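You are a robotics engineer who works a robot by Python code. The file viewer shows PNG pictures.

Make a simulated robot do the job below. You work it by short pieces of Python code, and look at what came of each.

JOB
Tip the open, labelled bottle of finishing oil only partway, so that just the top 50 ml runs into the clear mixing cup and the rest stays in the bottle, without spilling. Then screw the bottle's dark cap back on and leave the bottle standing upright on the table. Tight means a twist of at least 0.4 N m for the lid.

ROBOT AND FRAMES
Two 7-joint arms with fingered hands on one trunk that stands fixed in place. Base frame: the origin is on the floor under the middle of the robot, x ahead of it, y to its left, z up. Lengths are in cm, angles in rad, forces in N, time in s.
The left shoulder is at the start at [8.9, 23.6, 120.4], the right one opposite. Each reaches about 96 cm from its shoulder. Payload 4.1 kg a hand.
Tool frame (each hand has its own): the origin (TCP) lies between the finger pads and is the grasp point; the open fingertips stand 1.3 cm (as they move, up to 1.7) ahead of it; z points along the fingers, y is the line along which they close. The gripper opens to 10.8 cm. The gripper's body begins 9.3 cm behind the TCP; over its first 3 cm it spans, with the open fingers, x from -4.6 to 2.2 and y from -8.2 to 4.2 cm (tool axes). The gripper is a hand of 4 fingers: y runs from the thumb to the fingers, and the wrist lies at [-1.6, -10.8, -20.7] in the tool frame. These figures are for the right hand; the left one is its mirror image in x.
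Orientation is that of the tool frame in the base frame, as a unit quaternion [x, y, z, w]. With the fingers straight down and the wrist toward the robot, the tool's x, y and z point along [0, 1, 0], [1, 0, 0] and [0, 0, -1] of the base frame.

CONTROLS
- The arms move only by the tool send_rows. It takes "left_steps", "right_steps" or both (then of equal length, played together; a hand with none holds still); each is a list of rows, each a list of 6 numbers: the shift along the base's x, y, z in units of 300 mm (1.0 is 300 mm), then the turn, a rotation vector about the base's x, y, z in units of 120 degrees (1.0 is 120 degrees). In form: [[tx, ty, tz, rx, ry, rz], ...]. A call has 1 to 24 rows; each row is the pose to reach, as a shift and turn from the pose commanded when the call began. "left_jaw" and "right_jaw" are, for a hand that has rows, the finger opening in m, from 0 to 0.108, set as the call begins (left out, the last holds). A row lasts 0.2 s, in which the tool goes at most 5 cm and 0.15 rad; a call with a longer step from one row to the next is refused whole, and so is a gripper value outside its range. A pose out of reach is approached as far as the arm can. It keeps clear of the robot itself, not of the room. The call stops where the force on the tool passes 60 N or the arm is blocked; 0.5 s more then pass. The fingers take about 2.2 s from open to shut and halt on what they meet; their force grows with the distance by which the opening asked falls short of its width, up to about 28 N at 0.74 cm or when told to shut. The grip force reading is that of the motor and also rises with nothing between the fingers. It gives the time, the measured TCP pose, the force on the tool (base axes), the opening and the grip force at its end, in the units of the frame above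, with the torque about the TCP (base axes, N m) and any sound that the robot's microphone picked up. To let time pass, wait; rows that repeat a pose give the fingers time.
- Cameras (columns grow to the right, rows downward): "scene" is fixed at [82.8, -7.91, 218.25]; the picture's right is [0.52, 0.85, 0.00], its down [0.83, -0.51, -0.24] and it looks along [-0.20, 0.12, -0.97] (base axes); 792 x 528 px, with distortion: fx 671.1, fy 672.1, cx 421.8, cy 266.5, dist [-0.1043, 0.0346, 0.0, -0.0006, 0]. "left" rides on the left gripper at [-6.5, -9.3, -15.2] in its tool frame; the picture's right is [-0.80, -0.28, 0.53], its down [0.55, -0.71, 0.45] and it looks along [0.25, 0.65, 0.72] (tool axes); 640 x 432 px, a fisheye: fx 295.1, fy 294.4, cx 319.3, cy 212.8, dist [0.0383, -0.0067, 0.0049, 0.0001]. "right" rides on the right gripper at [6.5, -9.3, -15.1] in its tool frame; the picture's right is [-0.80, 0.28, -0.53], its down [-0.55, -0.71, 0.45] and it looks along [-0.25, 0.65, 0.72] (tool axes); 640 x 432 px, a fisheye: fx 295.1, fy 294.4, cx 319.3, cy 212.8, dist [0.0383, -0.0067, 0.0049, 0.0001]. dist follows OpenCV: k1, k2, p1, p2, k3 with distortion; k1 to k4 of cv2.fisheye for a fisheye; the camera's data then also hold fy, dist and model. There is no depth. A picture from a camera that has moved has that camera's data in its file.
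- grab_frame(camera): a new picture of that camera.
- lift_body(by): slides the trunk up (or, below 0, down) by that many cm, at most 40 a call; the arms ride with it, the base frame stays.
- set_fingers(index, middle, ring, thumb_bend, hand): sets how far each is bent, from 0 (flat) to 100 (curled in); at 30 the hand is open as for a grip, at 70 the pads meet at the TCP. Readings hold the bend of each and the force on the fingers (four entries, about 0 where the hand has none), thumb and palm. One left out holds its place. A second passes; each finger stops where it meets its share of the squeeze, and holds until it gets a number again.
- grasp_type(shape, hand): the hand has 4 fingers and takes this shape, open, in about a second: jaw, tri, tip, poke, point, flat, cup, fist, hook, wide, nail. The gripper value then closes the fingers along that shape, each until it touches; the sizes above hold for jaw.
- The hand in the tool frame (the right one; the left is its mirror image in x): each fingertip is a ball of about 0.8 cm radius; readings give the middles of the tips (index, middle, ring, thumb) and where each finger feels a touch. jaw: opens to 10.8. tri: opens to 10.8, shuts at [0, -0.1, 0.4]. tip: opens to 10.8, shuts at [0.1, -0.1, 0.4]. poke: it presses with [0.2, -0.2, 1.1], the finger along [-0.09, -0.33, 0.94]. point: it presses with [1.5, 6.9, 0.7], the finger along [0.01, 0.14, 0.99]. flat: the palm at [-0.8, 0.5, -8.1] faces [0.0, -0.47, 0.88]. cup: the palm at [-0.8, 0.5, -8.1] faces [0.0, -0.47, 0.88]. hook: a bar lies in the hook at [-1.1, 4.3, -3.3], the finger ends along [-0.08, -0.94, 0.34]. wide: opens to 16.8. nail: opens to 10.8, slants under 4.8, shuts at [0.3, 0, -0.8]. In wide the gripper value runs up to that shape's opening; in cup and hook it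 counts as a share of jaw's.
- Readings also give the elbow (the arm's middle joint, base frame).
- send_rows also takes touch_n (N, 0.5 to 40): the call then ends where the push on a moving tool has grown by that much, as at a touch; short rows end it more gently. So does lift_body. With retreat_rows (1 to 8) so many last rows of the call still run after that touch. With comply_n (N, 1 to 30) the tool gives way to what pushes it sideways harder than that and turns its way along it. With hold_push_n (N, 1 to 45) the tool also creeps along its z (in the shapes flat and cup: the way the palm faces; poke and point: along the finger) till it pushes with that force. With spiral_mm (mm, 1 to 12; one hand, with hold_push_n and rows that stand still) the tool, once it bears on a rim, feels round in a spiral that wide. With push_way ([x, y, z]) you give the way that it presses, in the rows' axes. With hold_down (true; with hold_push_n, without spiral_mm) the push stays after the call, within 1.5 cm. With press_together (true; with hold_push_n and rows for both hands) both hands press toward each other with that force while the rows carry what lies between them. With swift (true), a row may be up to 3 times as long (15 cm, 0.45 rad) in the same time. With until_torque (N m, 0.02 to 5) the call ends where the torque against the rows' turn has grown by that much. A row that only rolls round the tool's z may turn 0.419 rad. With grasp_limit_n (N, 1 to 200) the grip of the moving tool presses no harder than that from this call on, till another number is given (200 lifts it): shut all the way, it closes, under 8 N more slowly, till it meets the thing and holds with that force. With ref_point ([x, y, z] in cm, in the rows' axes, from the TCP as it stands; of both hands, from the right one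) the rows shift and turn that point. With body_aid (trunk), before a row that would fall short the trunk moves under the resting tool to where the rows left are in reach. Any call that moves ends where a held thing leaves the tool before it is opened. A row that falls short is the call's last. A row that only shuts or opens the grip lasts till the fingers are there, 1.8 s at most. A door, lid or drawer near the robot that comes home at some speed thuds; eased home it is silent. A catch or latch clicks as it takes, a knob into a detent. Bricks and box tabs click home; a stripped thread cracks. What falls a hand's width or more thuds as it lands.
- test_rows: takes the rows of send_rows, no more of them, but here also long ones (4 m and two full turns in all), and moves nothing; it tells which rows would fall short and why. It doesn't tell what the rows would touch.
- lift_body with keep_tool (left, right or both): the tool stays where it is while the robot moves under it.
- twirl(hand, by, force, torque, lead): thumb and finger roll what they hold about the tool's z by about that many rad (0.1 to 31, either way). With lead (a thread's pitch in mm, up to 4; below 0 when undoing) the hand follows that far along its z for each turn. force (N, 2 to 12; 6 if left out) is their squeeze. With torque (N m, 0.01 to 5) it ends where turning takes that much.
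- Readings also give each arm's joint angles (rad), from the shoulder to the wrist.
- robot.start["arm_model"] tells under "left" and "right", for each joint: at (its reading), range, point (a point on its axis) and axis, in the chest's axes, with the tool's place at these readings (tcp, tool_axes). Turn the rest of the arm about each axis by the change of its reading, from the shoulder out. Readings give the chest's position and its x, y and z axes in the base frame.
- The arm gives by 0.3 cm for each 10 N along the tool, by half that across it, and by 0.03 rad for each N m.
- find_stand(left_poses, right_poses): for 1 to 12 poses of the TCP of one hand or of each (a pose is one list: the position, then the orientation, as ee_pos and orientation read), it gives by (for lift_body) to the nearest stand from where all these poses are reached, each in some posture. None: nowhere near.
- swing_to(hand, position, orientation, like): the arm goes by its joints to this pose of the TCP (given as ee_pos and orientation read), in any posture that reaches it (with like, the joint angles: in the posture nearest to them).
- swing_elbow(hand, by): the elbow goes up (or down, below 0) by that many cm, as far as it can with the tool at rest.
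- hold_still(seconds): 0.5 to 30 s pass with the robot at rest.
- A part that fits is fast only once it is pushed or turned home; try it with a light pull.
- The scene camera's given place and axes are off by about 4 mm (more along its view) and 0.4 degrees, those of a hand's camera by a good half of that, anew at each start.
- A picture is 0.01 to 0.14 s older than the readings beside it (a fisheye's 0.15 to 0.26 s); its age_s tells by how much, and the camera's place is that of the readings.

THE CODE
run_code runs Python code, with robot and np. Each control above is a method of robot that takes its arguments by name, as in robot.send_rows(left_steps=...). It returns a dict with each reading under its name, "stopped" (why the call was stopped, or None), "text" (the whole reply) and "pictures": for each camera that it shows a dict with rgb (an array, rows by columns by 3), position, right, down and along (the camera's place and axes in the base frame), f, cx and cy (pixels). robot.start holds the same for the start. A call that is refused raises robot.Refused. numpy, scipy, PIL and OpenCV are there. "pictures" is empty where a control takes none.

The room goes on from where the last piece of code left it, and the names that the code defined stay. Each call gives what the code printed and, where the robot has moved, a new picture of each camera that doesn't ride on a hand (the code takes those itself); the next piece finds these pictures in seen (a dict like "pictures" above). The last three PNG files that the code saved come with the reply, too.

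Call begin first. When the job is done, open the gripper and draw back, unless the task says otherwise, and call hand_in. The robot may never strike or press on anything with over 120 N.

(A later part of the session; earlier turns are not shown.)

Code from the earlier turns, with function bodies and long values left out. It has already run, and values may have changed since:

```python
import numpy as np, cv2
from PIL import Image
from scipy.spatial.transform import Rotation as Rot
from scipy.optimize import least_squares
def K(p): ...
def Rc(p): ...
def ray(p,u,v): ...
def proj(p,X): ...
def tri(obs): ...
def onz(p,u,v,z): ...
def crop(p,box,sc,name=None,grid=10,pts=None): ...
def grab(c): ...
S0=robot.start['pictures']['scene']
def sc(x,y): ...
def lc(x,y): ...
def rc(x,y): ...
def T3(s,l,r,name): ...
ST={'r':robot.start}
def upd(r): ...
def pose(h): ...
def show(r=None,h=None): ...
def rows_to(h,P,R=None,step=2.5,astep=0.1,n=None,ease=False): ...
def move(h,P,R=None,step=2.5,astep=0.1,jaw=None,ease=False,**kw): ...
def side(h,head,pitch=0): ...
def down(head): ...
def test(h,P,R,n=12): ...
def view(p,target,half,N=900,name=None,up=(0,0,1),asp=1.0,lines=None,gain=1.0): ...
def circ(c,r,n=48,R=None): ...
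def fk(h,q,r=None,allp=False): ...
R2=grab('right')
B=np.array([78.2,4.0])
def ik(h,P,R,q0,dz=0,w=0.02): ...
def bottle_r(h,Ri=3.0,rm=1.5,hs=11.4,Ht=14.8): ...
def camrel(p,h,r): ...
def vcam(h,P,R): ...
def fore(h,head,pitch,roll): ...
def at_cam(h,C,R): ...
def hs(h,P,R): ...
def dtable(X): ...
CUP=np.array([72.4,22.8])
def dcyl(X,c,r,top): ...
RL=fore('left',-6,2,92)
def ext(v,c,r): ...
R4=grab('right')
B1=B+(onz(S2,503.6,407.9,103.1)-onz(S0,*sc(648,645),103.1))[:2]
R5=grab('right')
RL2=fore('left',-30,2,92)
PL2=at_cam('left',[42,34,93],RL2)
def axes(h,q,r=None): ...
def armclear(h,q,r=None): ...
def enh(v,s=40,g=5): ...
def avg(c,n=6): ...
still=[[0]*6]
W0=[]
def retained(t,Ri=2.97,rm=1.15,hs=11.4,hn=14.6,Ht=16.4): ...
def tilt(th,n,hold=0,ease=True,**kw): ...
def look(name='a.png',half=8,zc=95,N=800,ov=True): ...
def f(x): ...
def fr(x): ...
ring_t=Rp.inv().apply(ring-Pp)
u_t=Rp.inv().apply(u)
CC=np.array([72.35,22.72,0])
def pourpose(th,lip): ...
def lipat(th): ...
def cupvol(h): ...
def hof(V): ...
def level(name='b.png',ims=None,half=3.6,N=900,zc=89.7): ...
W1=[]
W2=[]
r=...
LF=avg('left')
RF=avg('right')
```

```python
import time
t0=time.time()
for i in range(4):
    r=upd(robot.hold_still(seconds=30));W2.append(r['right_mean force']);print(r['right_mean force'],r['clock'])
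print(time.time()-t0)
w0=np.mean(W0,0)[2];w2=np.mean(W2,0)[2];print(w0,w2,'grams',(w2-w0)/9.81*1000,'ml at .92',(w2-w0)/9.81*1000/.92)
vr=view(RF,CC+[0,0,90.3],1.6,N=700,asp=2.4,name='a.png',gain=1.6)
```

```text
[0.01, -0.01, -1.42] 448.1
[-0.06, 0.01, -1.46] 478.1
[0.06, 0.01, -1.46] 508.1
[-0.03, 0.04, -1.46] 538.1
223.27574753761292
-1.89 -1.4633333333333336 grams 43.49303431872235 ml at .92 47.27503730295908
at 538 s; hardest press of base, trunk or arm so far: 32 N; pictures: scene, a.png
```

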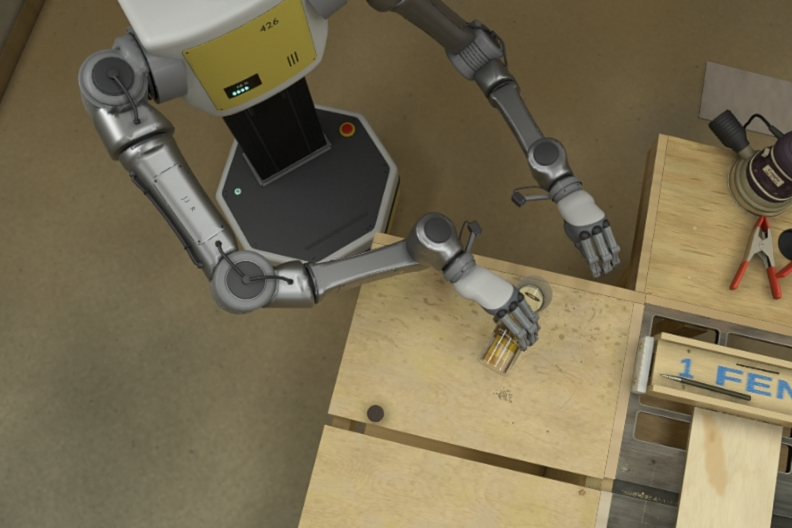

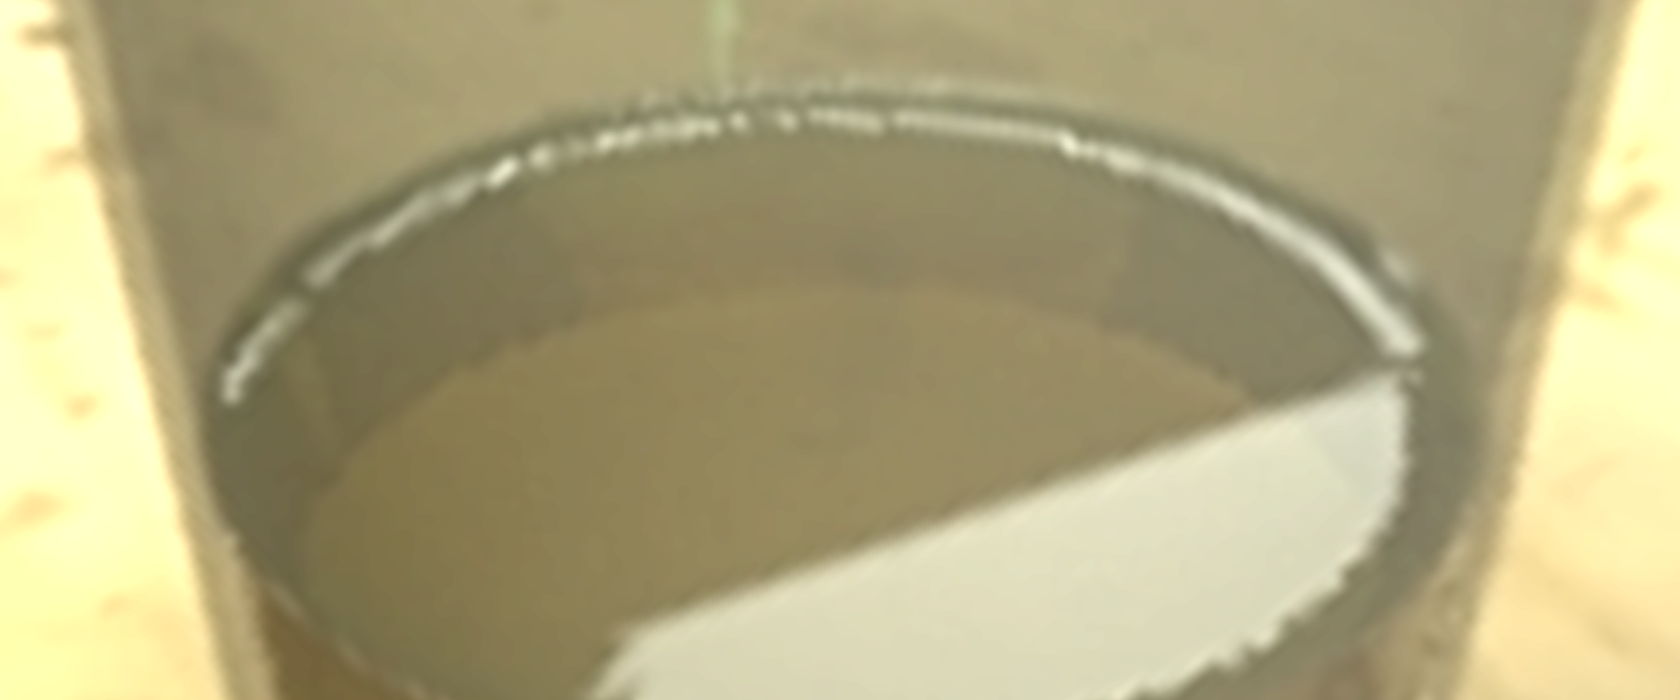

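```python
r=tilt(89.6,8)
r=tilt(91.4,6)
r=upd(robot.hold_still(seconds=1.3));print(r['clock'])
r=tilt(85,8)
r=upd(robot.hold_still(seconds=4))
LF=avg('left',3);RF=avg('right',3)
vs=level(ims={'right':RF,'left':LF})
```

```text
t 540.2 tilt 89.78 lip [72.37 23.04 97.58] want [72.26 22.9  97.48] None arm 5.7 fing [10.2, 6.5, 2.7, 0.0, 19.3, 0.0]
t 542.0 tilt 91.52 lip [72.3  23.02 97.43] want [72.26 22.9  97.42] None arm 5.7 fing [10.2, 6.5, 2.8, 0.1, 19.3, 0.1]
543.5
t 545.6 tilt 85.31 lip [72.39 22.94 97.69] want [72.26 22.9  97.63] None arm 5.5 fing [9.9, 6.5, 2.8, 0.0, 19.2, 0.0]
at 550 s; hardest press of base, trunk or arm so far: 32 N; pictures: scene, b.png
```

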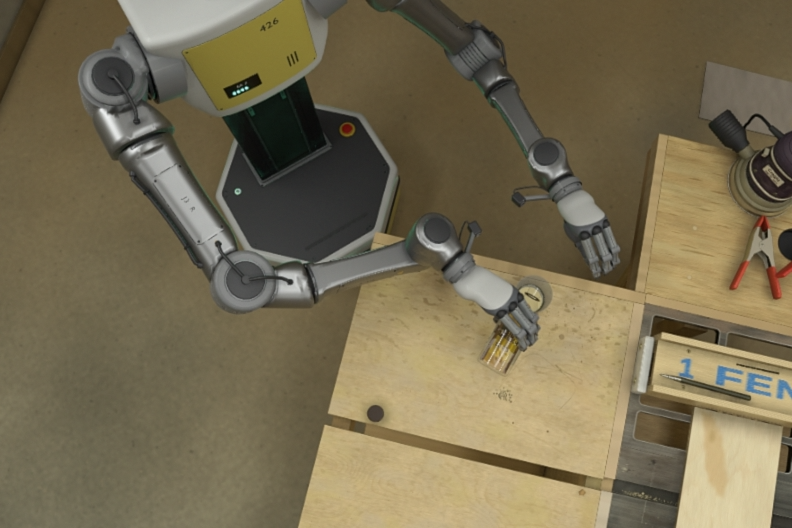

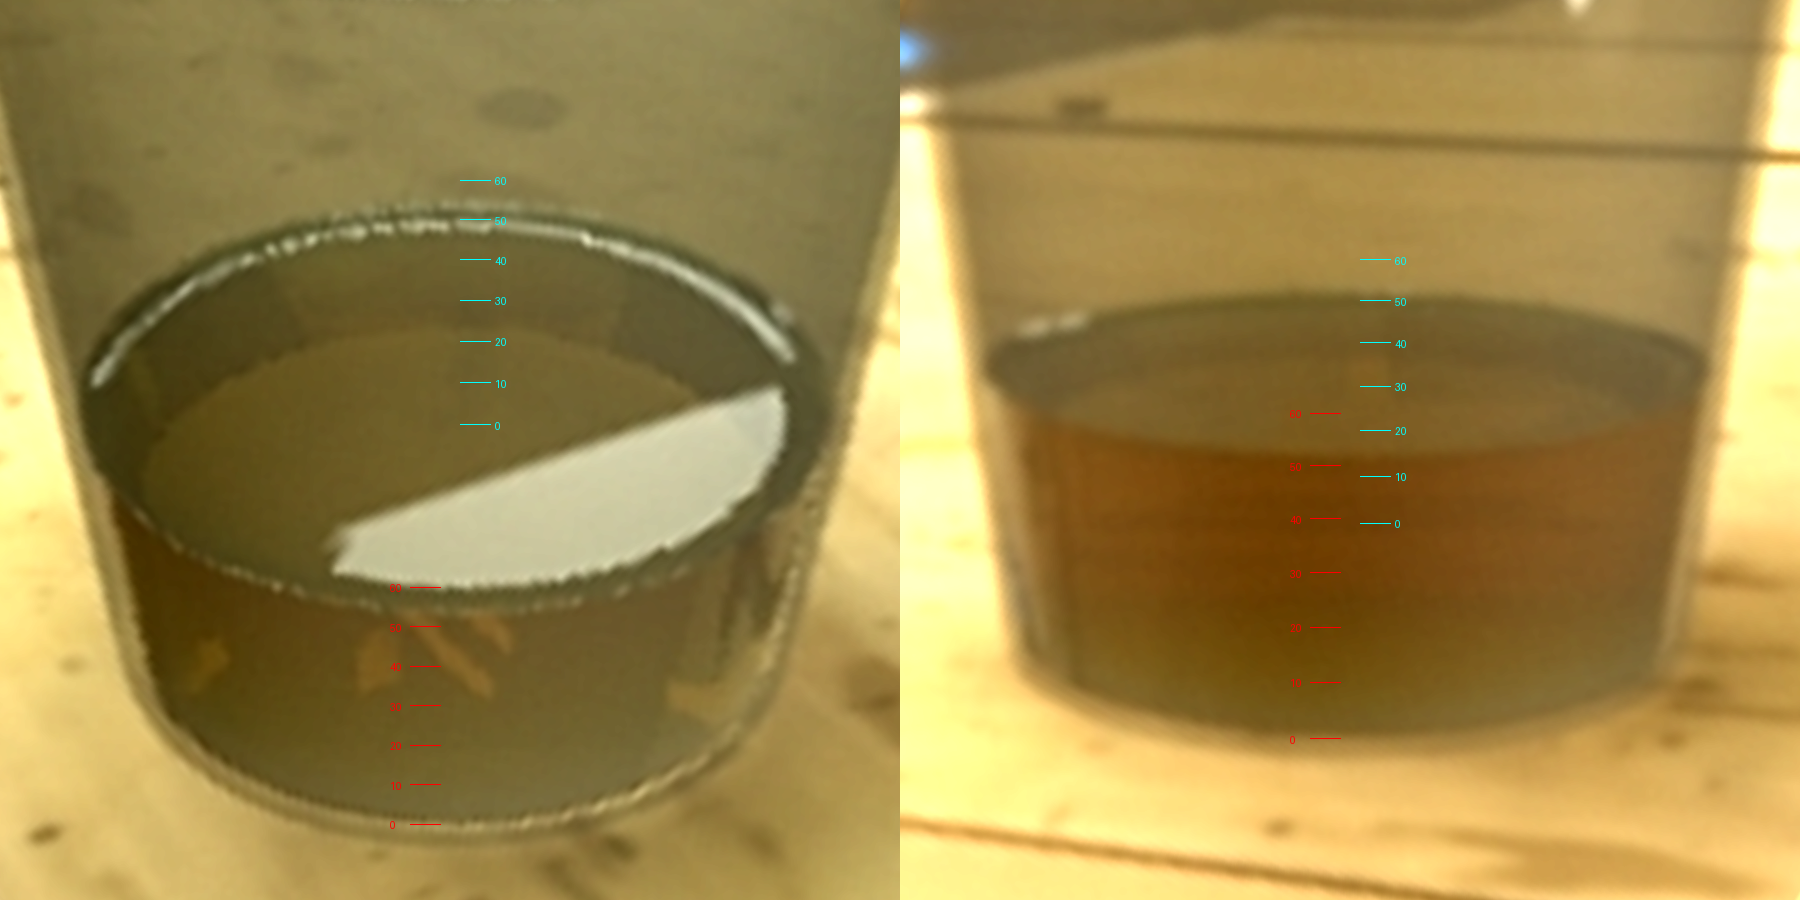

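```python
r=tilt(70,14)
r=upd(robot.hold_still(seconds=1))
r=tilt(35,18)
r=tilt(0,18)
r=upd(robot.hold_still(seconds=2))
show(r,'right')
p,Rm=pose('right');u=Rm.apply(u_t);ring=p+Rm.apply(ring_t);print(ring,u)
Ra=grab('right');La=grab('left');Sa=grab('scene')
ln=[circ(ring,1.55),circ(ring-14.8*u,3.05),circ(ring-8*u,3.05)]
va=view(Ra,ring-7*u,10,N=900,lines=ln);vb=view(La,ring-7*u,10,N=900,lines=ln)
Image.fromarray(np.hstack([np.array(va['I']),np.array(vb['I'])])).save('a.png')
crop(Sa,(450,260,580,400),7,'b.png')
```

```text
t 553.0 tilt 70.76 lip [72.44 21.87 98.69] want [72.36 21.76 98.85] None arm 5.6 fing [9.8, 6.5, 2.7, 0.0, 19.0, 0.0]
t 558.2 tilt 35.13 lip [ 75.06  17.64 105.24] want [ 74.96  17.6  105.3 ] None arm 8.3 fing [9.7, 6.6, 2.7, 0.0, 18.7, 0.1]
t 562.3 tilt 0.43 lip [ 77.29  12.97 109.53] want [ 77.34  12.92 109.5 ] None arm 8.2 fing [10.2, 6.8, 3.1, 0.0, 18.7, 0.1]
t 564.3 stopped None
right {'ee_pos': [78.15, 13.06, 101.35], 'orientation': [0.664, 0.485, 0.469, -0.324], 'wrist_force': [-0.2, -0.9, -1.6], 'mean force': [-0.08, -0.09, -1.41], 'ft_torque': [0.01, -0.01, -0.01], 'opening': 4.46, 'gripper_force': 20.0, 'shape': 'jaw', 'bend': [57.0, 53.0, 51.0, 53.0], 'finger forces': [10.0, 6.8, 3.2, 0.0, 19.0, 0.0], 'fingertips': [[0.9, 2.55, 0.34], [-1.02, 3.05, 0.51], [-2.71, 3.37, 0.0], [-0.36, -3.2, 0.18]], 'touch': [[0.79, 2.58, -0.2], [-1.14, 2.6, 0.19], [-2.73, 2.79, -0.04], [-0.34, -3.02, -0.56]], 'joint angles': [0.965, 0.351, -1.0, 1.461, 0.005, -0.663, 2.368], 'elbow': [41.26, -29.12, 100.67]}
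[ 77.84742759  11.89789005 107.84509433] [-0.00687971  0.00293132  0.99997204]
at 564 s; hardest press of base, trunk or arm so far: 32 N; pictures: scene, a.png, b.png
```

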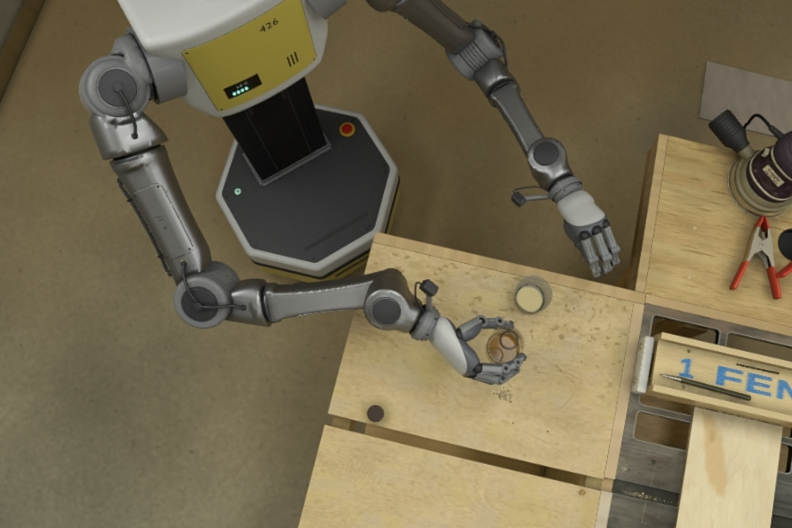

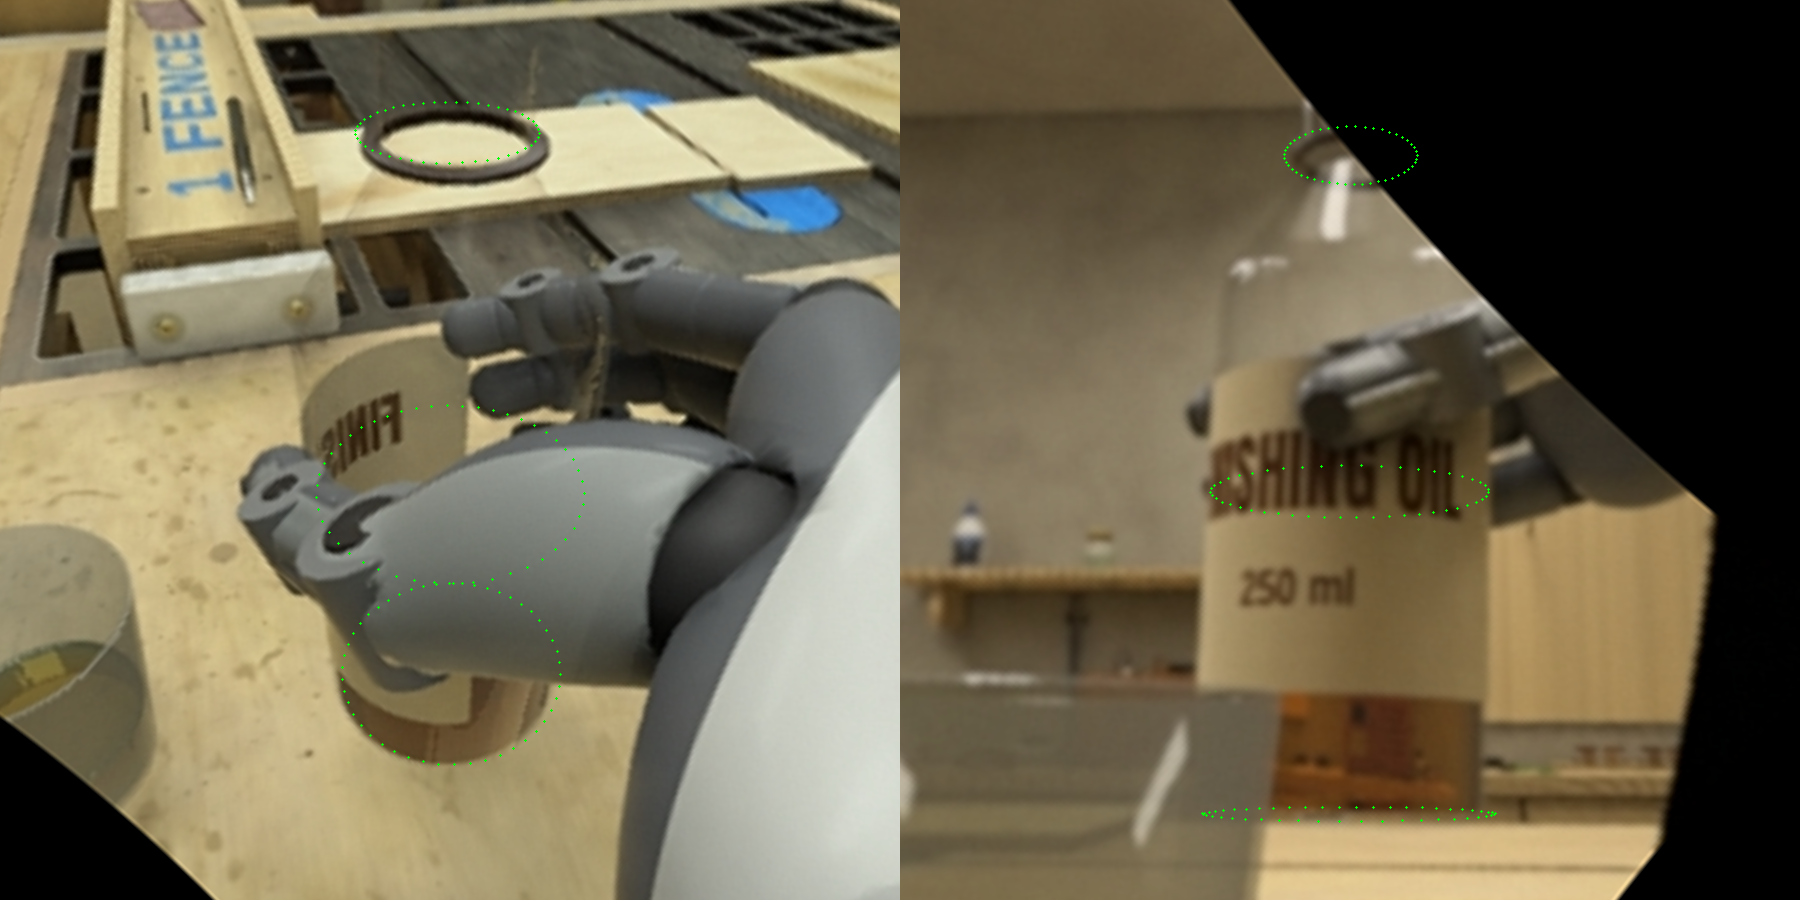

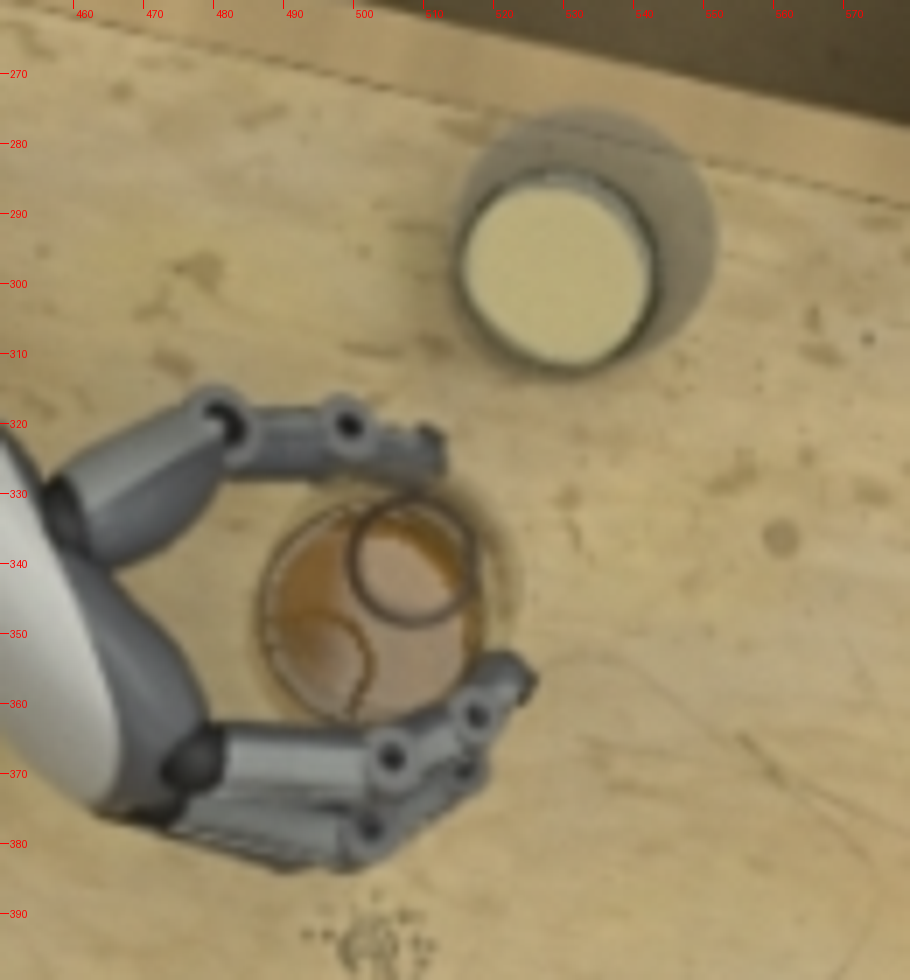

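```python
print(ST['r']['left_joint angles'])
for Bp in [(67,3),(70,2),(78.2,4)]:
    Bp=np.array(Bp,float);print('bottle',Bp)
    for Hl,pt in [(-50,14),(-60,14),(-60,8)]:
        R=side('left',Hl,pt);z=np.array([np.cos(np.radians(Hl)),np.sin(np.radians(Hl)),0]);P=np.array([*Bp,95.5])+1.5*z
        for q0 in ([0.7,0.3,-0.8,1.6,-0.3,-0.6,2.3],[0.7,0.3,-0.8,1.6,2.5,0.6,-0.8]):
            q,e,pts=ik('left',P,R,np.array(q0));X,rr=hs('left',P,R)
            print('  L',Hl,pt,q.round(2),round(e,1),'wrist',pts[5].round(0),'arm',armclear('left',q),'cup',(dcyl(X,CUP,3.6,95.1)-rr).min().round(1))
    q=np.array(robot.start['right_joint angles']);q=np.array([1.2,1.0,-0.6,1.6,1.2,-1.5,1.0])
    for yaw in [25,60,90,110,60,25,0,-30,-60]:
        q,e,pts=ik('right',np.array([*Bp,105.5]),down(yaw),q);print('  R',yaw,q.round(2),round(e,1),pts[3].round(0),pts[5].round(0))
```

```text
[0.237, 0.565, -0.106, 1.524, -1.223, -0.024, 1.77]
bottle [67.  3.]
  L -50 14 [ 0.39  0.3  -0.73  1.85 -0.5  -0.89  2.37] 0.0 wrist [47. 11. 99.] arm 1.9 cup 8.3
  L -50 14 [ 0.76  0.67 -0.95  2.01  2.86  1.12 -0.44] 0.3 wrist [46. 10. 98.] arm 5.6 cup 8.3
  L -60 14 [ 0.43  0.43 -0.76  1.87 -0.32 -0.74  2.35] 0.0 wrist [48. 14. 99.] arm 2.9 cup 7.7
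  L -60 14 [ 1.45  0.78 -1.8   1.99  2.86  1.12  0.35] 0.2 wrist [48. 14. 98.] arm 6.7 cup 7.7
  L -60 8 [ 0.36  0.35 -0.69  1.82 -0.41 -0.59  2.38] 0.0 wrist [48. 14. 97.] arm 1.2 cup 7.6
  L -60 8 [ 0.84  0.79 -1.06  1.98  2.86  0.86 -0.23] 0.0 wrist [48. 14. 97.] arm 5.4 cup 7.6
  R 25 [ 1.28  0.56 -0.96  1.83  0.9  -1.49  0.97] 0.0 [ 46. -33. 114.] [ 58.  -3. 126.]
  R 60 [ 1.25  0.58 -0.84  1.72  1.25 -1.31  0.23] 0.0 [ 45. -34. 114.] [ 63.  -7. 126.]
  R 90 [ 1.28  0.5  -0.72  1.49  1.57 -1.44 -0.43] 0.0 [ 46. -31. 114.] [ 69.  -8. 126.]
  R 110 [ 1.34  0.42 -0.69  1.27  1.72 -1.62 -0.83] 0.0 [ 47. -27. 116.] [ 72.  -7. 126.]
  R 60 [ 1.14  0.43 -0.62  1.71  1.11 -1.51  0.15] 0.0 [ 45. -30. 108.] [ 63.  -7. 126.]
  R 25 [ 1.12  0.35 -0.68  1.8   0.7  -1.71  0.76] 0.0 [ 44. -27. 106.] [ 58.  -3. 126.]
  R 0 [ 1.14  0.25 -0.73  1.75  0.49 -1.93  1.11] 0.0 [ 45. -24. 106.] [ 56.   1. 126.]
  R -30 [ 1.42  0.37 -1.09  1.67  0.84 -2.01  1.86] 0.0 [ 47. -25. 117.] [ 57.   7. 126.]
  R -60 [ 1.68  0.35 -1.36  1.48  1.28 -2.01  2.42] 0.0 [ 47. -20. 126.] [ 60.  12. 126.]
bottle [70.  2.]
  L -50 14 [ 0.45  0.27 -0.71  1.75 -0.48 -0.85  2.39] 0.0 wrist [50. 10. 99.] arm 1.2 cup 8.1
  L -50 14 [ 0.76  0.6  -0.89  1.9   2.86  1.05 -0.49] 0.3 wrist [49.  9. 97.] arm 4.9 cup 8.1
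  L -60 14 [ 0.49  0.4  -0.75  1.77 -0.3  -0.7   2.35] 0.0 wrist [51. 13. 99.] arm 1.7 cup 7.7
  L -60 14 [ 1.46  0.74 -1.8   1.89  2.86  1.05  0.38] 0.2 wrist [51. 14. 98.] arm 5.6 cup 7.7
  L -60 8 [ 0.42  0.32 -0.67  1.71 -0.4  -0.56  2.38] 0.0 wrist [51. 13. 97.] arm -0.4 cup 7.6
  L -60 8 [ 0.93  0.76 -1.12  1.87  2.86  0.83 -0.17] 0.0 wrist [51. 13. 97.] arm 4.5 cup 7.6
  R 25 [ 1.29  0.56 -0.95  1.74  0.92 -1.44  0.89] 0.0 [ 46. -33. 115.] [ 61.  -4. 126.]
  R 60 [ 1.27  0.56 -0.82  1.61  1.28 -1.3   0.14] 0.0 [ 46. -33. 114.] [ 66.  -8. 126.]
  R 90 [ 1.31  0.47 -0.71  1.34  1.59 -1.46 -0.54] 0.0 [ 47. -30. 115.] [ 72.  -9. 126.]
  R 110 [ 1.39  0.38 -0.68  1.09  1.71 -1.65 -0.95] 0.0 [ 47. -25. 117.] [ 75.  -8. 126.]
  R 60 [ 1.16  0.41 -0.6   1.59  1.12 -1.5   0.06] 0.0 [ 45. -29. 109.] [ 66.  -8. 126.]
  R 25 [ 1.13  0.34 -0.65  1.7   0.7  -1.67  0.67] 0.0 [ 45. -27. 107.] [ 61.  -4. 126.]
  R 0 [ 1.15  0.25 -0.69  1.65  0.47 -1.87  1.04] 0.0 [ 45. -23. 107.] [ 59.   0. 126.]
  R -30 [ 1.35  0.32 -0.98  1.56  0.69 -2.01  1.7 ] 0.0 [ 47. -23. 114.] [ 60.   6. 126.]
  R -60 [ 1.64  0.32 -1.31  1.36  1.18 -2.01  2.31] 0.0 [ 47. -20. 124.] [ 63.  11. 126.]
bottle [78.2  4. ]
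  L -50 14 [ 0.59  0.28 -0.65  1.5  -0.41 -0.69  2.41] 0.0 wrist [58. 12. 99.] arm 0.2 cup 6.1
  L -50 14 [ 1.    0.66 -1.12  1.63  2.86  0.89 -0.19] 0.4 wrist [57. 12. 97.] arm 4.1 cup 6.1
  L -60 14 [ 0.63  0.4  -0.72  1.51 -0.21 -0.53  2.35] 0.0 wrist [59. 15. 99.] arm 0.9 cup 4.8
  L -60 14 [ 1.6   0.65 -2.    1.61  2.86  0.87  0.63] 0.1 wrist [59. 15. 99.] arm 6.1 cup 4.8
  L -60 8 [ 0.57  0.31 -0.61  1.45 -0.31 -0.4   2.37] 0.0 wrist [59. 15. 97.] arm -1.2 cup 4.5
  L -60 8 [ 1.03  0.72 -1.16  1.59  2.86  0.63 -0.07] 0.0 wrist [59. 15. 97.] arm 4.3 cup 4.5
  R 25 [ 1.39  0.42 -0.97  1.34  0.97 -1.3   0.7 ] 0.0 [ 47. -27. 117.] [ 69.  -2. 126.]
  R 60 [ 1.4   0.39 -0.82  1.14  1.33 -1.26 -0.13] 0.0 [ 47. -26. 117.] [ 74.  -6. 126.]
  R 90 [ 1.58  0.2  -0.67  0.51  1.57 -1.48 -0.99] 0.0 [ 47. -17. 122.] [ 80.  -7. 126.]
  R 110 [ 1.64  0.15 -0.62  0.36  1.58 -1.61 -1.36] 1.5 [ 46. -14. 124.] [ 80.  -7. 126.]
  R 60 [ 1.31  0.24 -0.51  1.11  1.06 -1.44 -0.22] 0.0 [ 47. -22. 113.] [ 74.  -6. 126.]
  R 25 [ 1.23  0.18 -0.54  1.27  0.61 -1.53  0.45] 0.0 [ 46. -20. 109.] [ 69.  -2. 126.]
  R 0 [ 1.26  0.11 -0.58  1.22  0.37 -1.66  0.84] 0.0 [ 45. -17. 109.] [ 67.   2. 126.]
  R -30 [ 1.35 -0.   -0.61  0.98  0.21 -1.83  1.27] 0.0 [ 45. -12. 112.] [ 68.   8. 126.]
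  R -60 [ 1.6  -0.14 -0.67  0.42  0.32 -1.83  1.69] 0.0 [ 43.  -5. 119.] [ 71.  13. 126.]
at 564 s; hardest press of base, trunk or arm so far: 32 N; pictures: none, as the robot has not moved
```

```python
r=move('left',[66,37,96],RL,step=2)
r=move('left',PL2+[0,1,0],RL2,step=2)
p,Rm=pose('right')
# bottle axis in tool frame: small correction from the last two views
u=Rm.apply(u_t)+0.02*vb['right']+0.012*va['right'];u/=np.linalg.norm(u);u_t=Rm.inv().apply(u)
ring=p+Rm.apply(ring_t)+0.15*va['right']+[0,0,-0.2];ring_t=Rm.inv().apply(ring-p)
Rs=Rot.from_rotvec([0,0,np.radians(-14)])*Rot.from_rotvec(np.cross(u,[0,0,1]))*Rm
BP=np.array([66.5,3.0])
Ps=np.array([*BP,102.9])-Rs.apply(ring_t);print(Ps,Rs.apply([0,0,1]))
q,e,pts=ik('right',Ps,Rs,np.array(r['right_joint angles']));print(q.round(2),armclear('right',q))
r=move('right',Ps+[0,0,5],Rs,step=1.1,astep=0.04,ease=True)
r=move('right',Ps+[0,0,1.5],Rs,step=0.6,ease=True)
print(armclear('right',r['right_joint angles']),r['right_joint angles'])
r=upd(robot.hold_still(seconds=1))
p,Rm=pose('right');u=Rm.apply(u_t);ring=p+Rm.apply(ring_t);print(ring,u)
Ra=grab('right');La=grab('left')
ln=[circ(ring,1.55),circ(ring-14.8*u,3.05),circ(ring-8*u,3.05)]
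va=view(Ra,ring-7*u,10,N=900,lines=ln);vb=view(La,ring-7*u,10,N=900,lines=ln)
Image.fromarray(np.hstack([np.array(va['I']),np.array(vb['I'])])).save('a.png')
v=view(La,[56,-3,95],18,N=600,asp=1.8,name='b.png')
```

```text
left at [65.89 37.17 96.15] err 0.25 ang 0.003 stop None F [-0.7, 0.1, -1.1]
left at [60.57 31.75 93.68] err 0.15 ang 0.007 stop None F [0.1, 0.1, 0.3]
[66.91397553  4.0837907  96.57471031] [ 0.50592758  0.77677688 -0.37503995]
[ 0.63  0.44 -0.98  1.9  -0.31 -1.06  2.45] 6.9
right at [ 66.91   4.07 101.61] err 0.04 ang 0.002 stop None F [0.4, 0.7, -1.8]
right at [67.05  4.12 98.02] err 0.15 ang 0.003 stop None F [-0.6, -0.5, -1.0]
8.5 [0.681, 0.471, -1.009, 1.936, -0.276, -1.107, 2.48]
[ 66.63808946   3.03298946 104.3631452 ] [-2.44396439e-04 -1.87643627e-03  9.99998210e-01]
at 576 s; hardest press of base, trunk or arm so far: 32 N; pictures: scene, a.png, b.png
```

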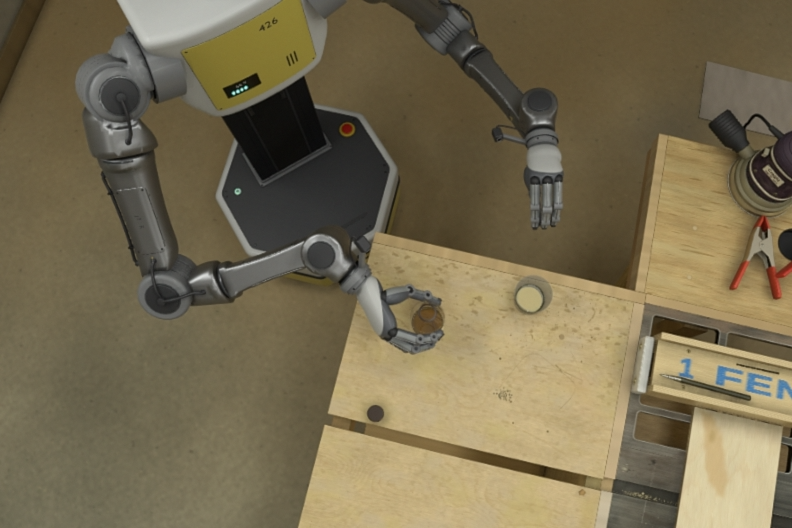

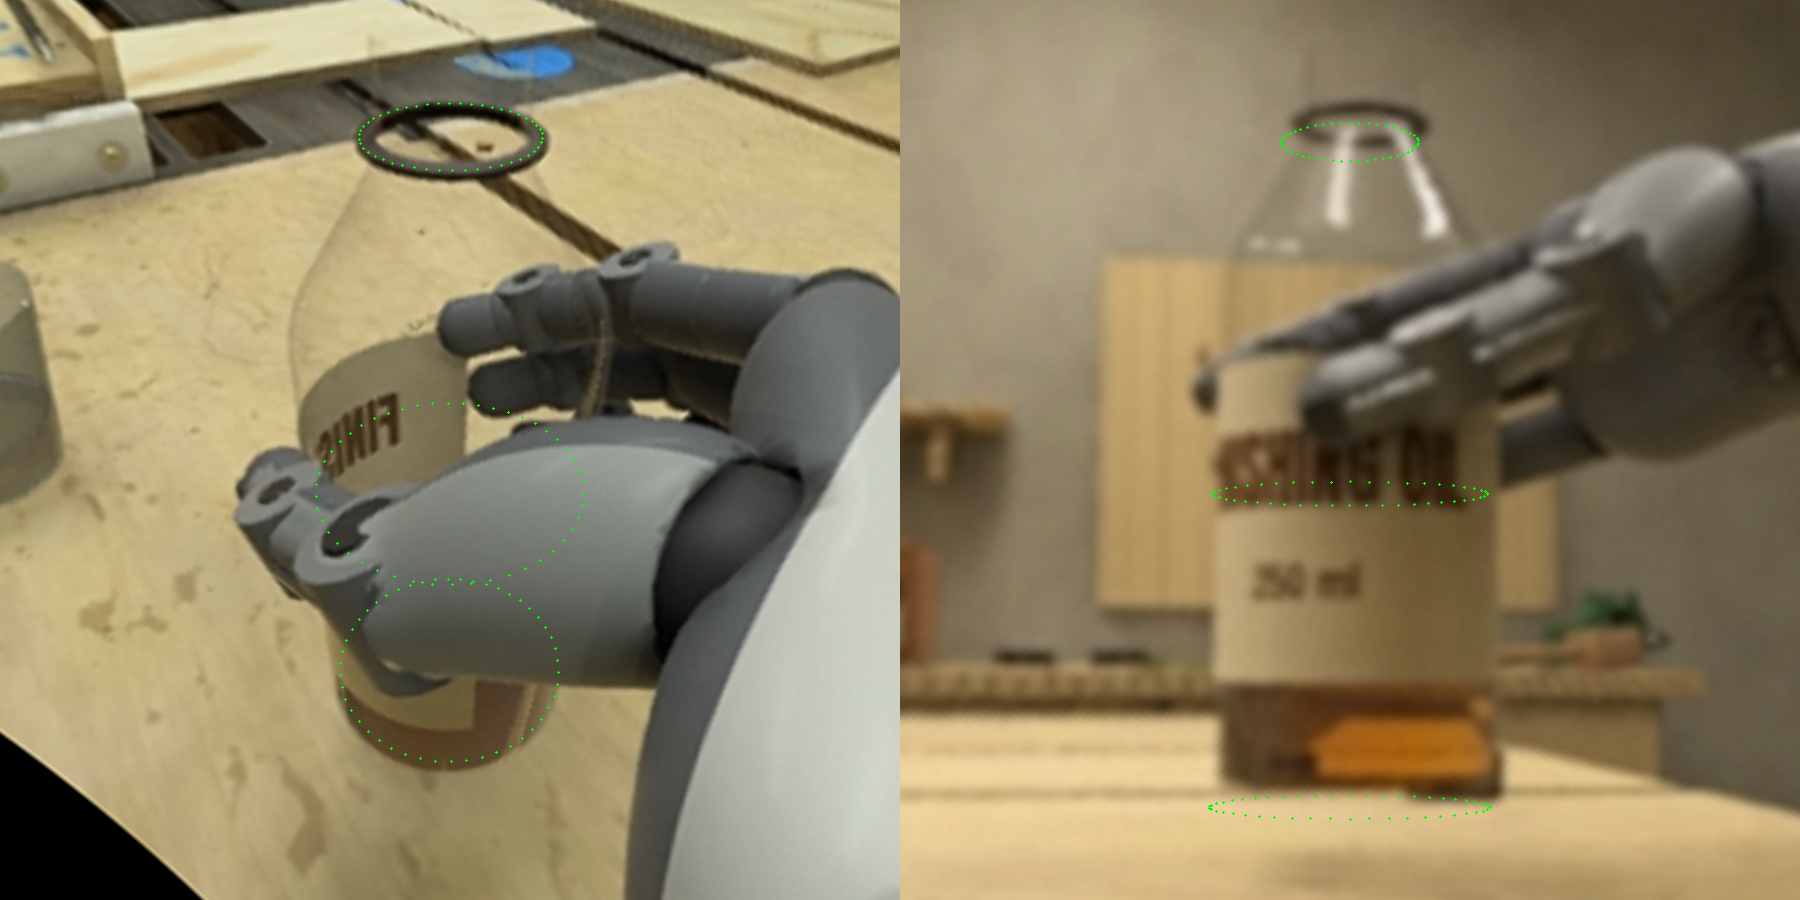

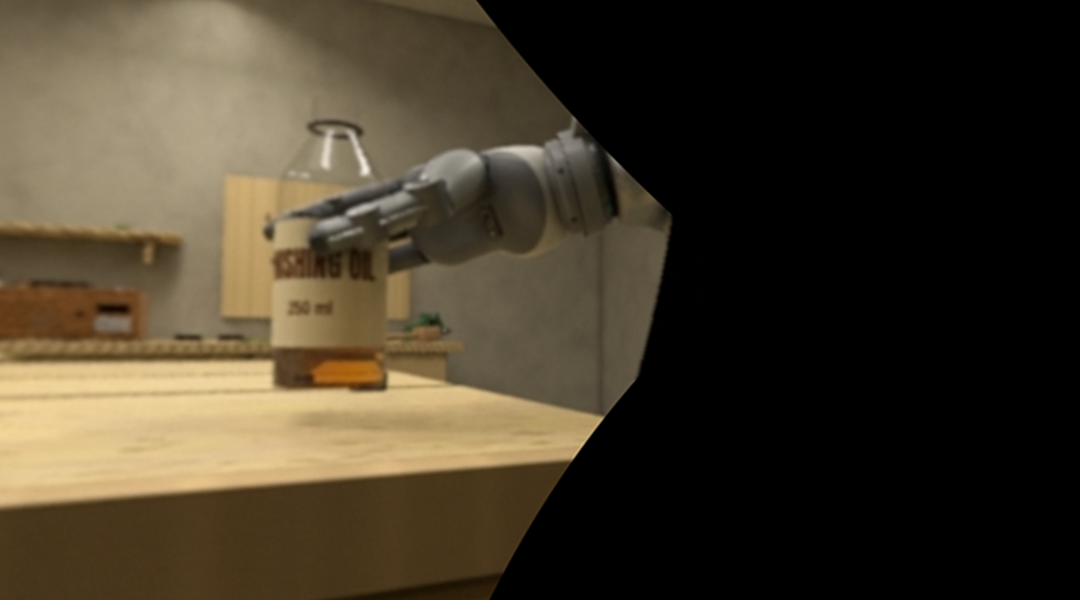

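```python
rows=[[0,0,-0.15*i/30,0,0,0] for i in range(1,17)]
r=upd(robot.send_rows(right_steps=rows,touch_n=2.5));print(r['stopped'],r['right_ee_pos'])
r=upd(robot.hold_still(seconds=1));print(r['right_mean force'],r['right_ee_pos'])
```

```text
stopped in row 12 (right hand): the force on the tool changed by as much as was asked; the commanded pose now lies on the row's line, as far along as the tool got [67.05, 4.14, 96.7]
[0.16, 0.58, 0.68] [67.04, 4.09, 96.71]
at 580 s; hardest press of base, trunk or arm so far: 32 N; pictures: scene
```

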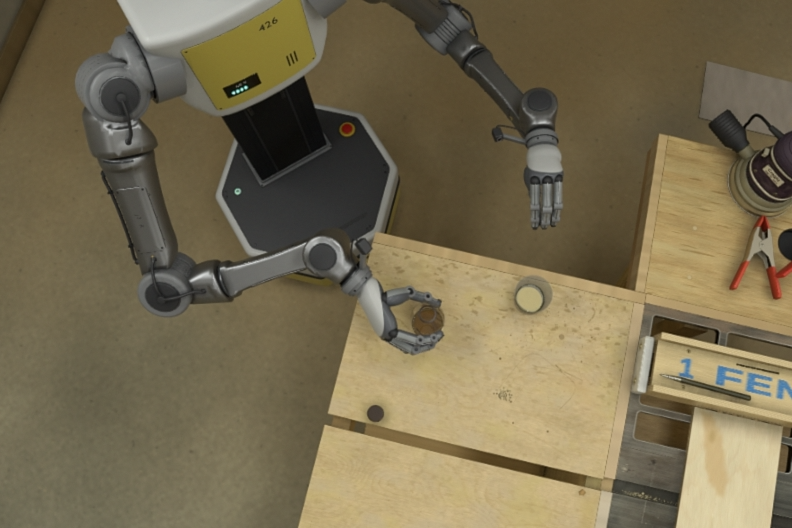

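```python
r=upd(robot.send_rows(right_steps=still*4,right_jaw=0.0,grasp_limit_n=5))
r=upd(robot.send_rows(right_steps=still*5,right_jaw=0.065))
r=upd(robot.send_rows(right_steps=still*6,right_jaw=0.108));print(r['right_opening'],r['right_finger forces'])
p,Rm=pose('right');zt=Rm.apply([0,0,1]);zh2=np.array([zt[0],zt[1],0]);zh2/=np.linalg.norm(zh2)
r=move('right',p-7*zh2+[0,0,1],Rm,step=1)
r=move('right',p-13*zh2+[0,0,3],Rm,step=1.5,jaw=0.01)
r=upd(robot.hold_still(seconds=2))
print(armclear('right',r['right_joint angles']))
Rb_=avg('right',3);Sb=grab('scene');Lb=grab('left')
crop(Sb,(390,280,470,360),10,'b.png')
v=view(Rb_,[*BP,95],10,N=1100,name='a.png',lines=[circ([*BP,88.1],3.05),circ([*BP,102.9],1.55)])
```

```text
10.42 [0.0, 0.0, 0.0, 0.0, 0.1, 0.0]
right at [63.08 -1.79 97.64] err 0.15 ang 0.003 stop None F [-0.9, 0.2, 0.4]
right at [59.89 -6.88 99.5 ] err 0.05 ang 0.003 stop None F [-0.2, -0.5, -0.6]
18.8
at 592 s; hardest press of base, trunk or arm so far: 32 N; pictures: scene, b.png, a.png
```

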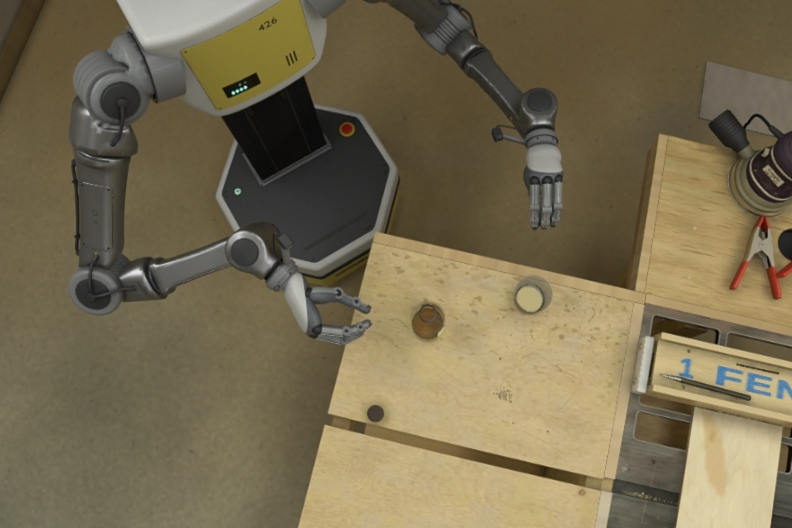

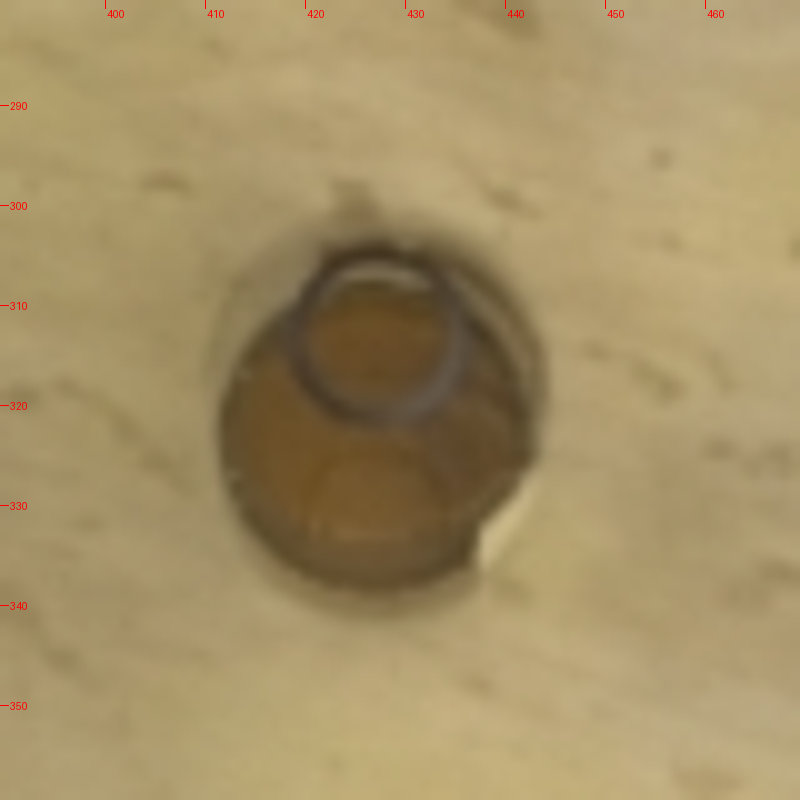

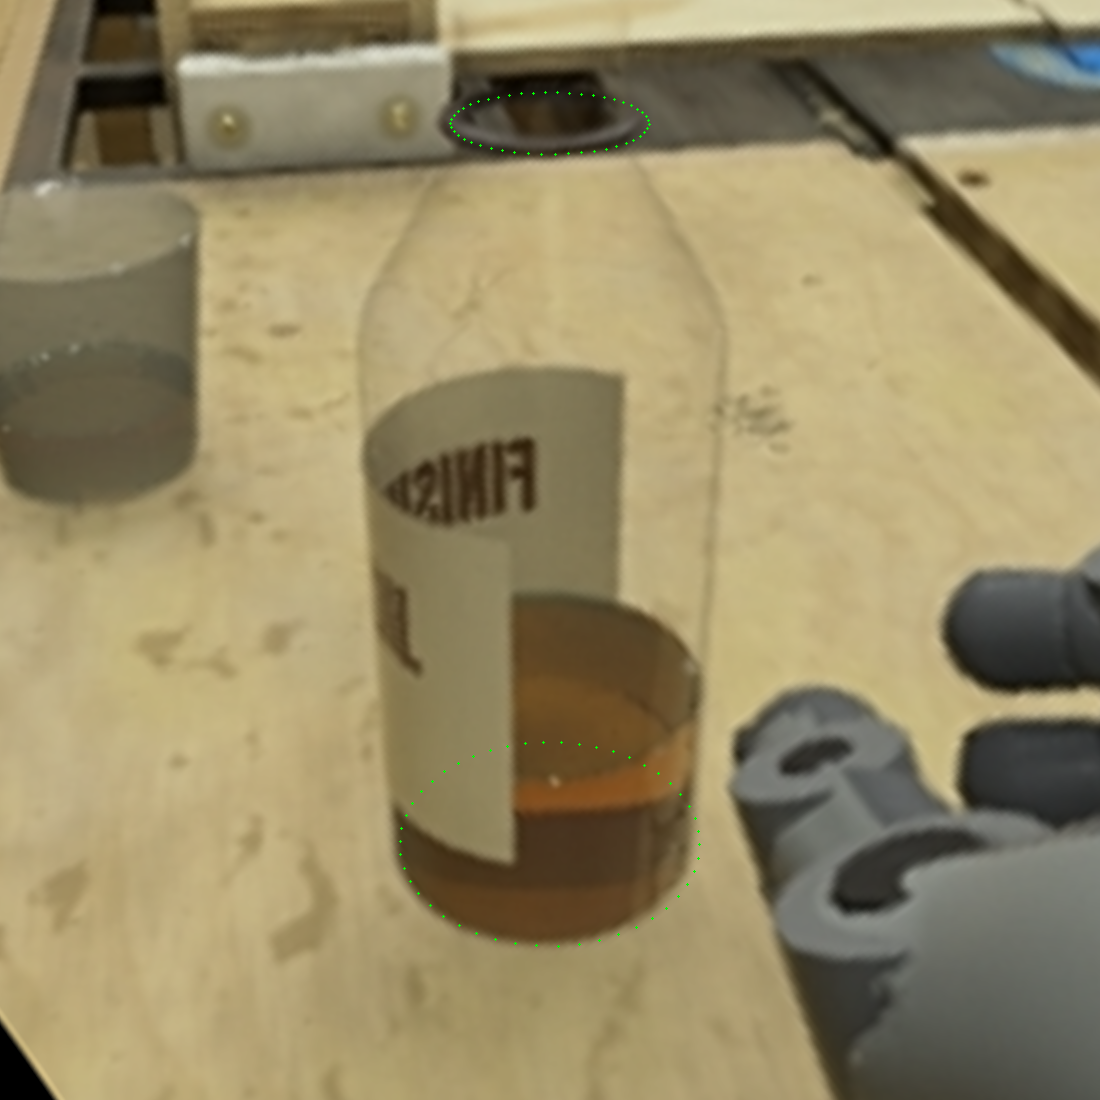

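```python
def fitb(p,c,ringy,ringx,far,near,right):
    v=view(p,[*c,95],10,N=1100)
    def f(x):
        lat,zr,z,rr=x;cc=np.array([*c,0])+lat*v['right']
        e=ext(v,cc+[0,0,zr],1.55);e2=ext(v,cc+[0,0,z],rr)
        return [(e[0]+e[1])/2-ringx,(e[2]+e[3])/2-ringy,e2[2]-far,e2[3]-near,e2[1]-right]
    s=least_squares(f,[0,103,93,3]);print(s.x.round(3),'below ring',(s.x[1]-s.x[2]).round(3),s.fun.round(0));return s.x
a1=fitb(R2,B,91,552,557,655,715);a2=fitb(R4,B1,96,548,548,660,712);a3=fitb(R5,B1,84,550,535,688,713)
a4=fitb(Rb_,BP,121,545,592,781,701)
d=(a4[1]-a4[2])-np.mean([a[1]-a[2] for a in (a1,a2,a3)]);print(d,np.pi*3.0**2*d,np.pi*2.97**2*d)
print(onz(Sb,427.2,313.0,102.95), onz(S0,*sc(648,645),102.95))
```

```text
[3.00000e-02 1.03063e+02 9.40190e+01 2.98700e+00] below ring 9.044 [-0. -0.  0. -0.  0.]
[-2.80000e-02  1.03074e+02  9.40430e+01  2.98400e+00] below ring 9.031 [ 0. -0. -1.  0. -0.]
[-4.00000e-03  1.03025e+02  9.39150e+01  3.01200e+00] below ring 9.11 [-0.  0.  0. -0.  0.]
[-8.80000e-02  1.02941e+02  9.20870e+01  2.98200e+00] below ring 10.853 [-1.  0.  1. -1.  1.]
1.7916961693767686 50.65901570861127 49.65090129600991
[ 66.42233504   3.21777049 102.95      ] [ 78.35491932   4.2971464  102.95      ]
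at 592 s; hardest press of base, trunk or arm so far: 32 N; pictures: none, as the robot has not moved
```

```python
BP=np.array([66.4,3.05])
p,Rm=pose('right')
r=move('right',[62,-13,110],Rm,step=2.5)
test('right',[73,-15,102],down(40),n=16)
r=move('right',[73,-15,102],down(40),step=2,astep=0.1)
r=upd(robot.grasp_type(shape='tri',hand='right'))
r=upd(robot.send_rows(right_steps=still*6,right_jaw=0.06,grasp_limit_n=200))
show(r,'right');print(armclear('right',r['right_joint angles']))
Rc1=grab('right');crop(Rc1,(0,0,640,432),2,'right.png',grid=40)
CAP=np.array([75.47,-13.97])
v=view(Rc1,[*CAP,89],4,N=800,name='a.png',lines=[circ([*CAP,89.65],1.65),circ([*CAP,88.05],1.65)])
```

```text
right at [ 62.05 -12.81 109.96] err 0.2 ang 0.0 stop None F [0.1, -0.2, 0.7]
every row is in reach
right fingertips at the last pose, as now bent (base frame): [[73.4, -13.6, 101.6], [74.6, -15.0, 101.6], [75.7, -16.4, 102.0], [71.9, -16.0, 101.7]]
right at [ 73.05 -15.01 102.09] err 0.1 ang 0.003 stop None F [0.2, 0.5, -0.3]
t 600.4 stopped None
right {'ee_pos': [73.07, -14.99, 102.08], 'orientation': [0.423, 0.906, -0.001, -0.001], 'wrist_force': [-0.2, -0.3, 0.4], 'mean force': [-0.01, -0.11, -0.16], 'ft_torque': [-0.01, -0.04, -0.03], 'opening': 5.9, 'gripper_force': 0.1, 'shape': 'tri', 'bend': [48.0, 48.0, 95.0, 49.0], 'finger forces': [0.0, 0.1, 0.0, 0.0, 0.0, 0.1], 'fingertips': [[0.89, 3.78, 0.38], [-1.04, 3.68, 0.38], [-2.7, -0.78, -5.98], [-0.39, -3.79, 0.4]], 'joint angles': [1.517, 1.03, -1.48, 1.745, 1.436, -0.771, 0.436], 'elbow': [39.54, -46.13, 127.46]}
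30.0
at 600 s; hardest press of base, trunk or arm so far: 32 N; pictures: scene, right.png, a.png
```

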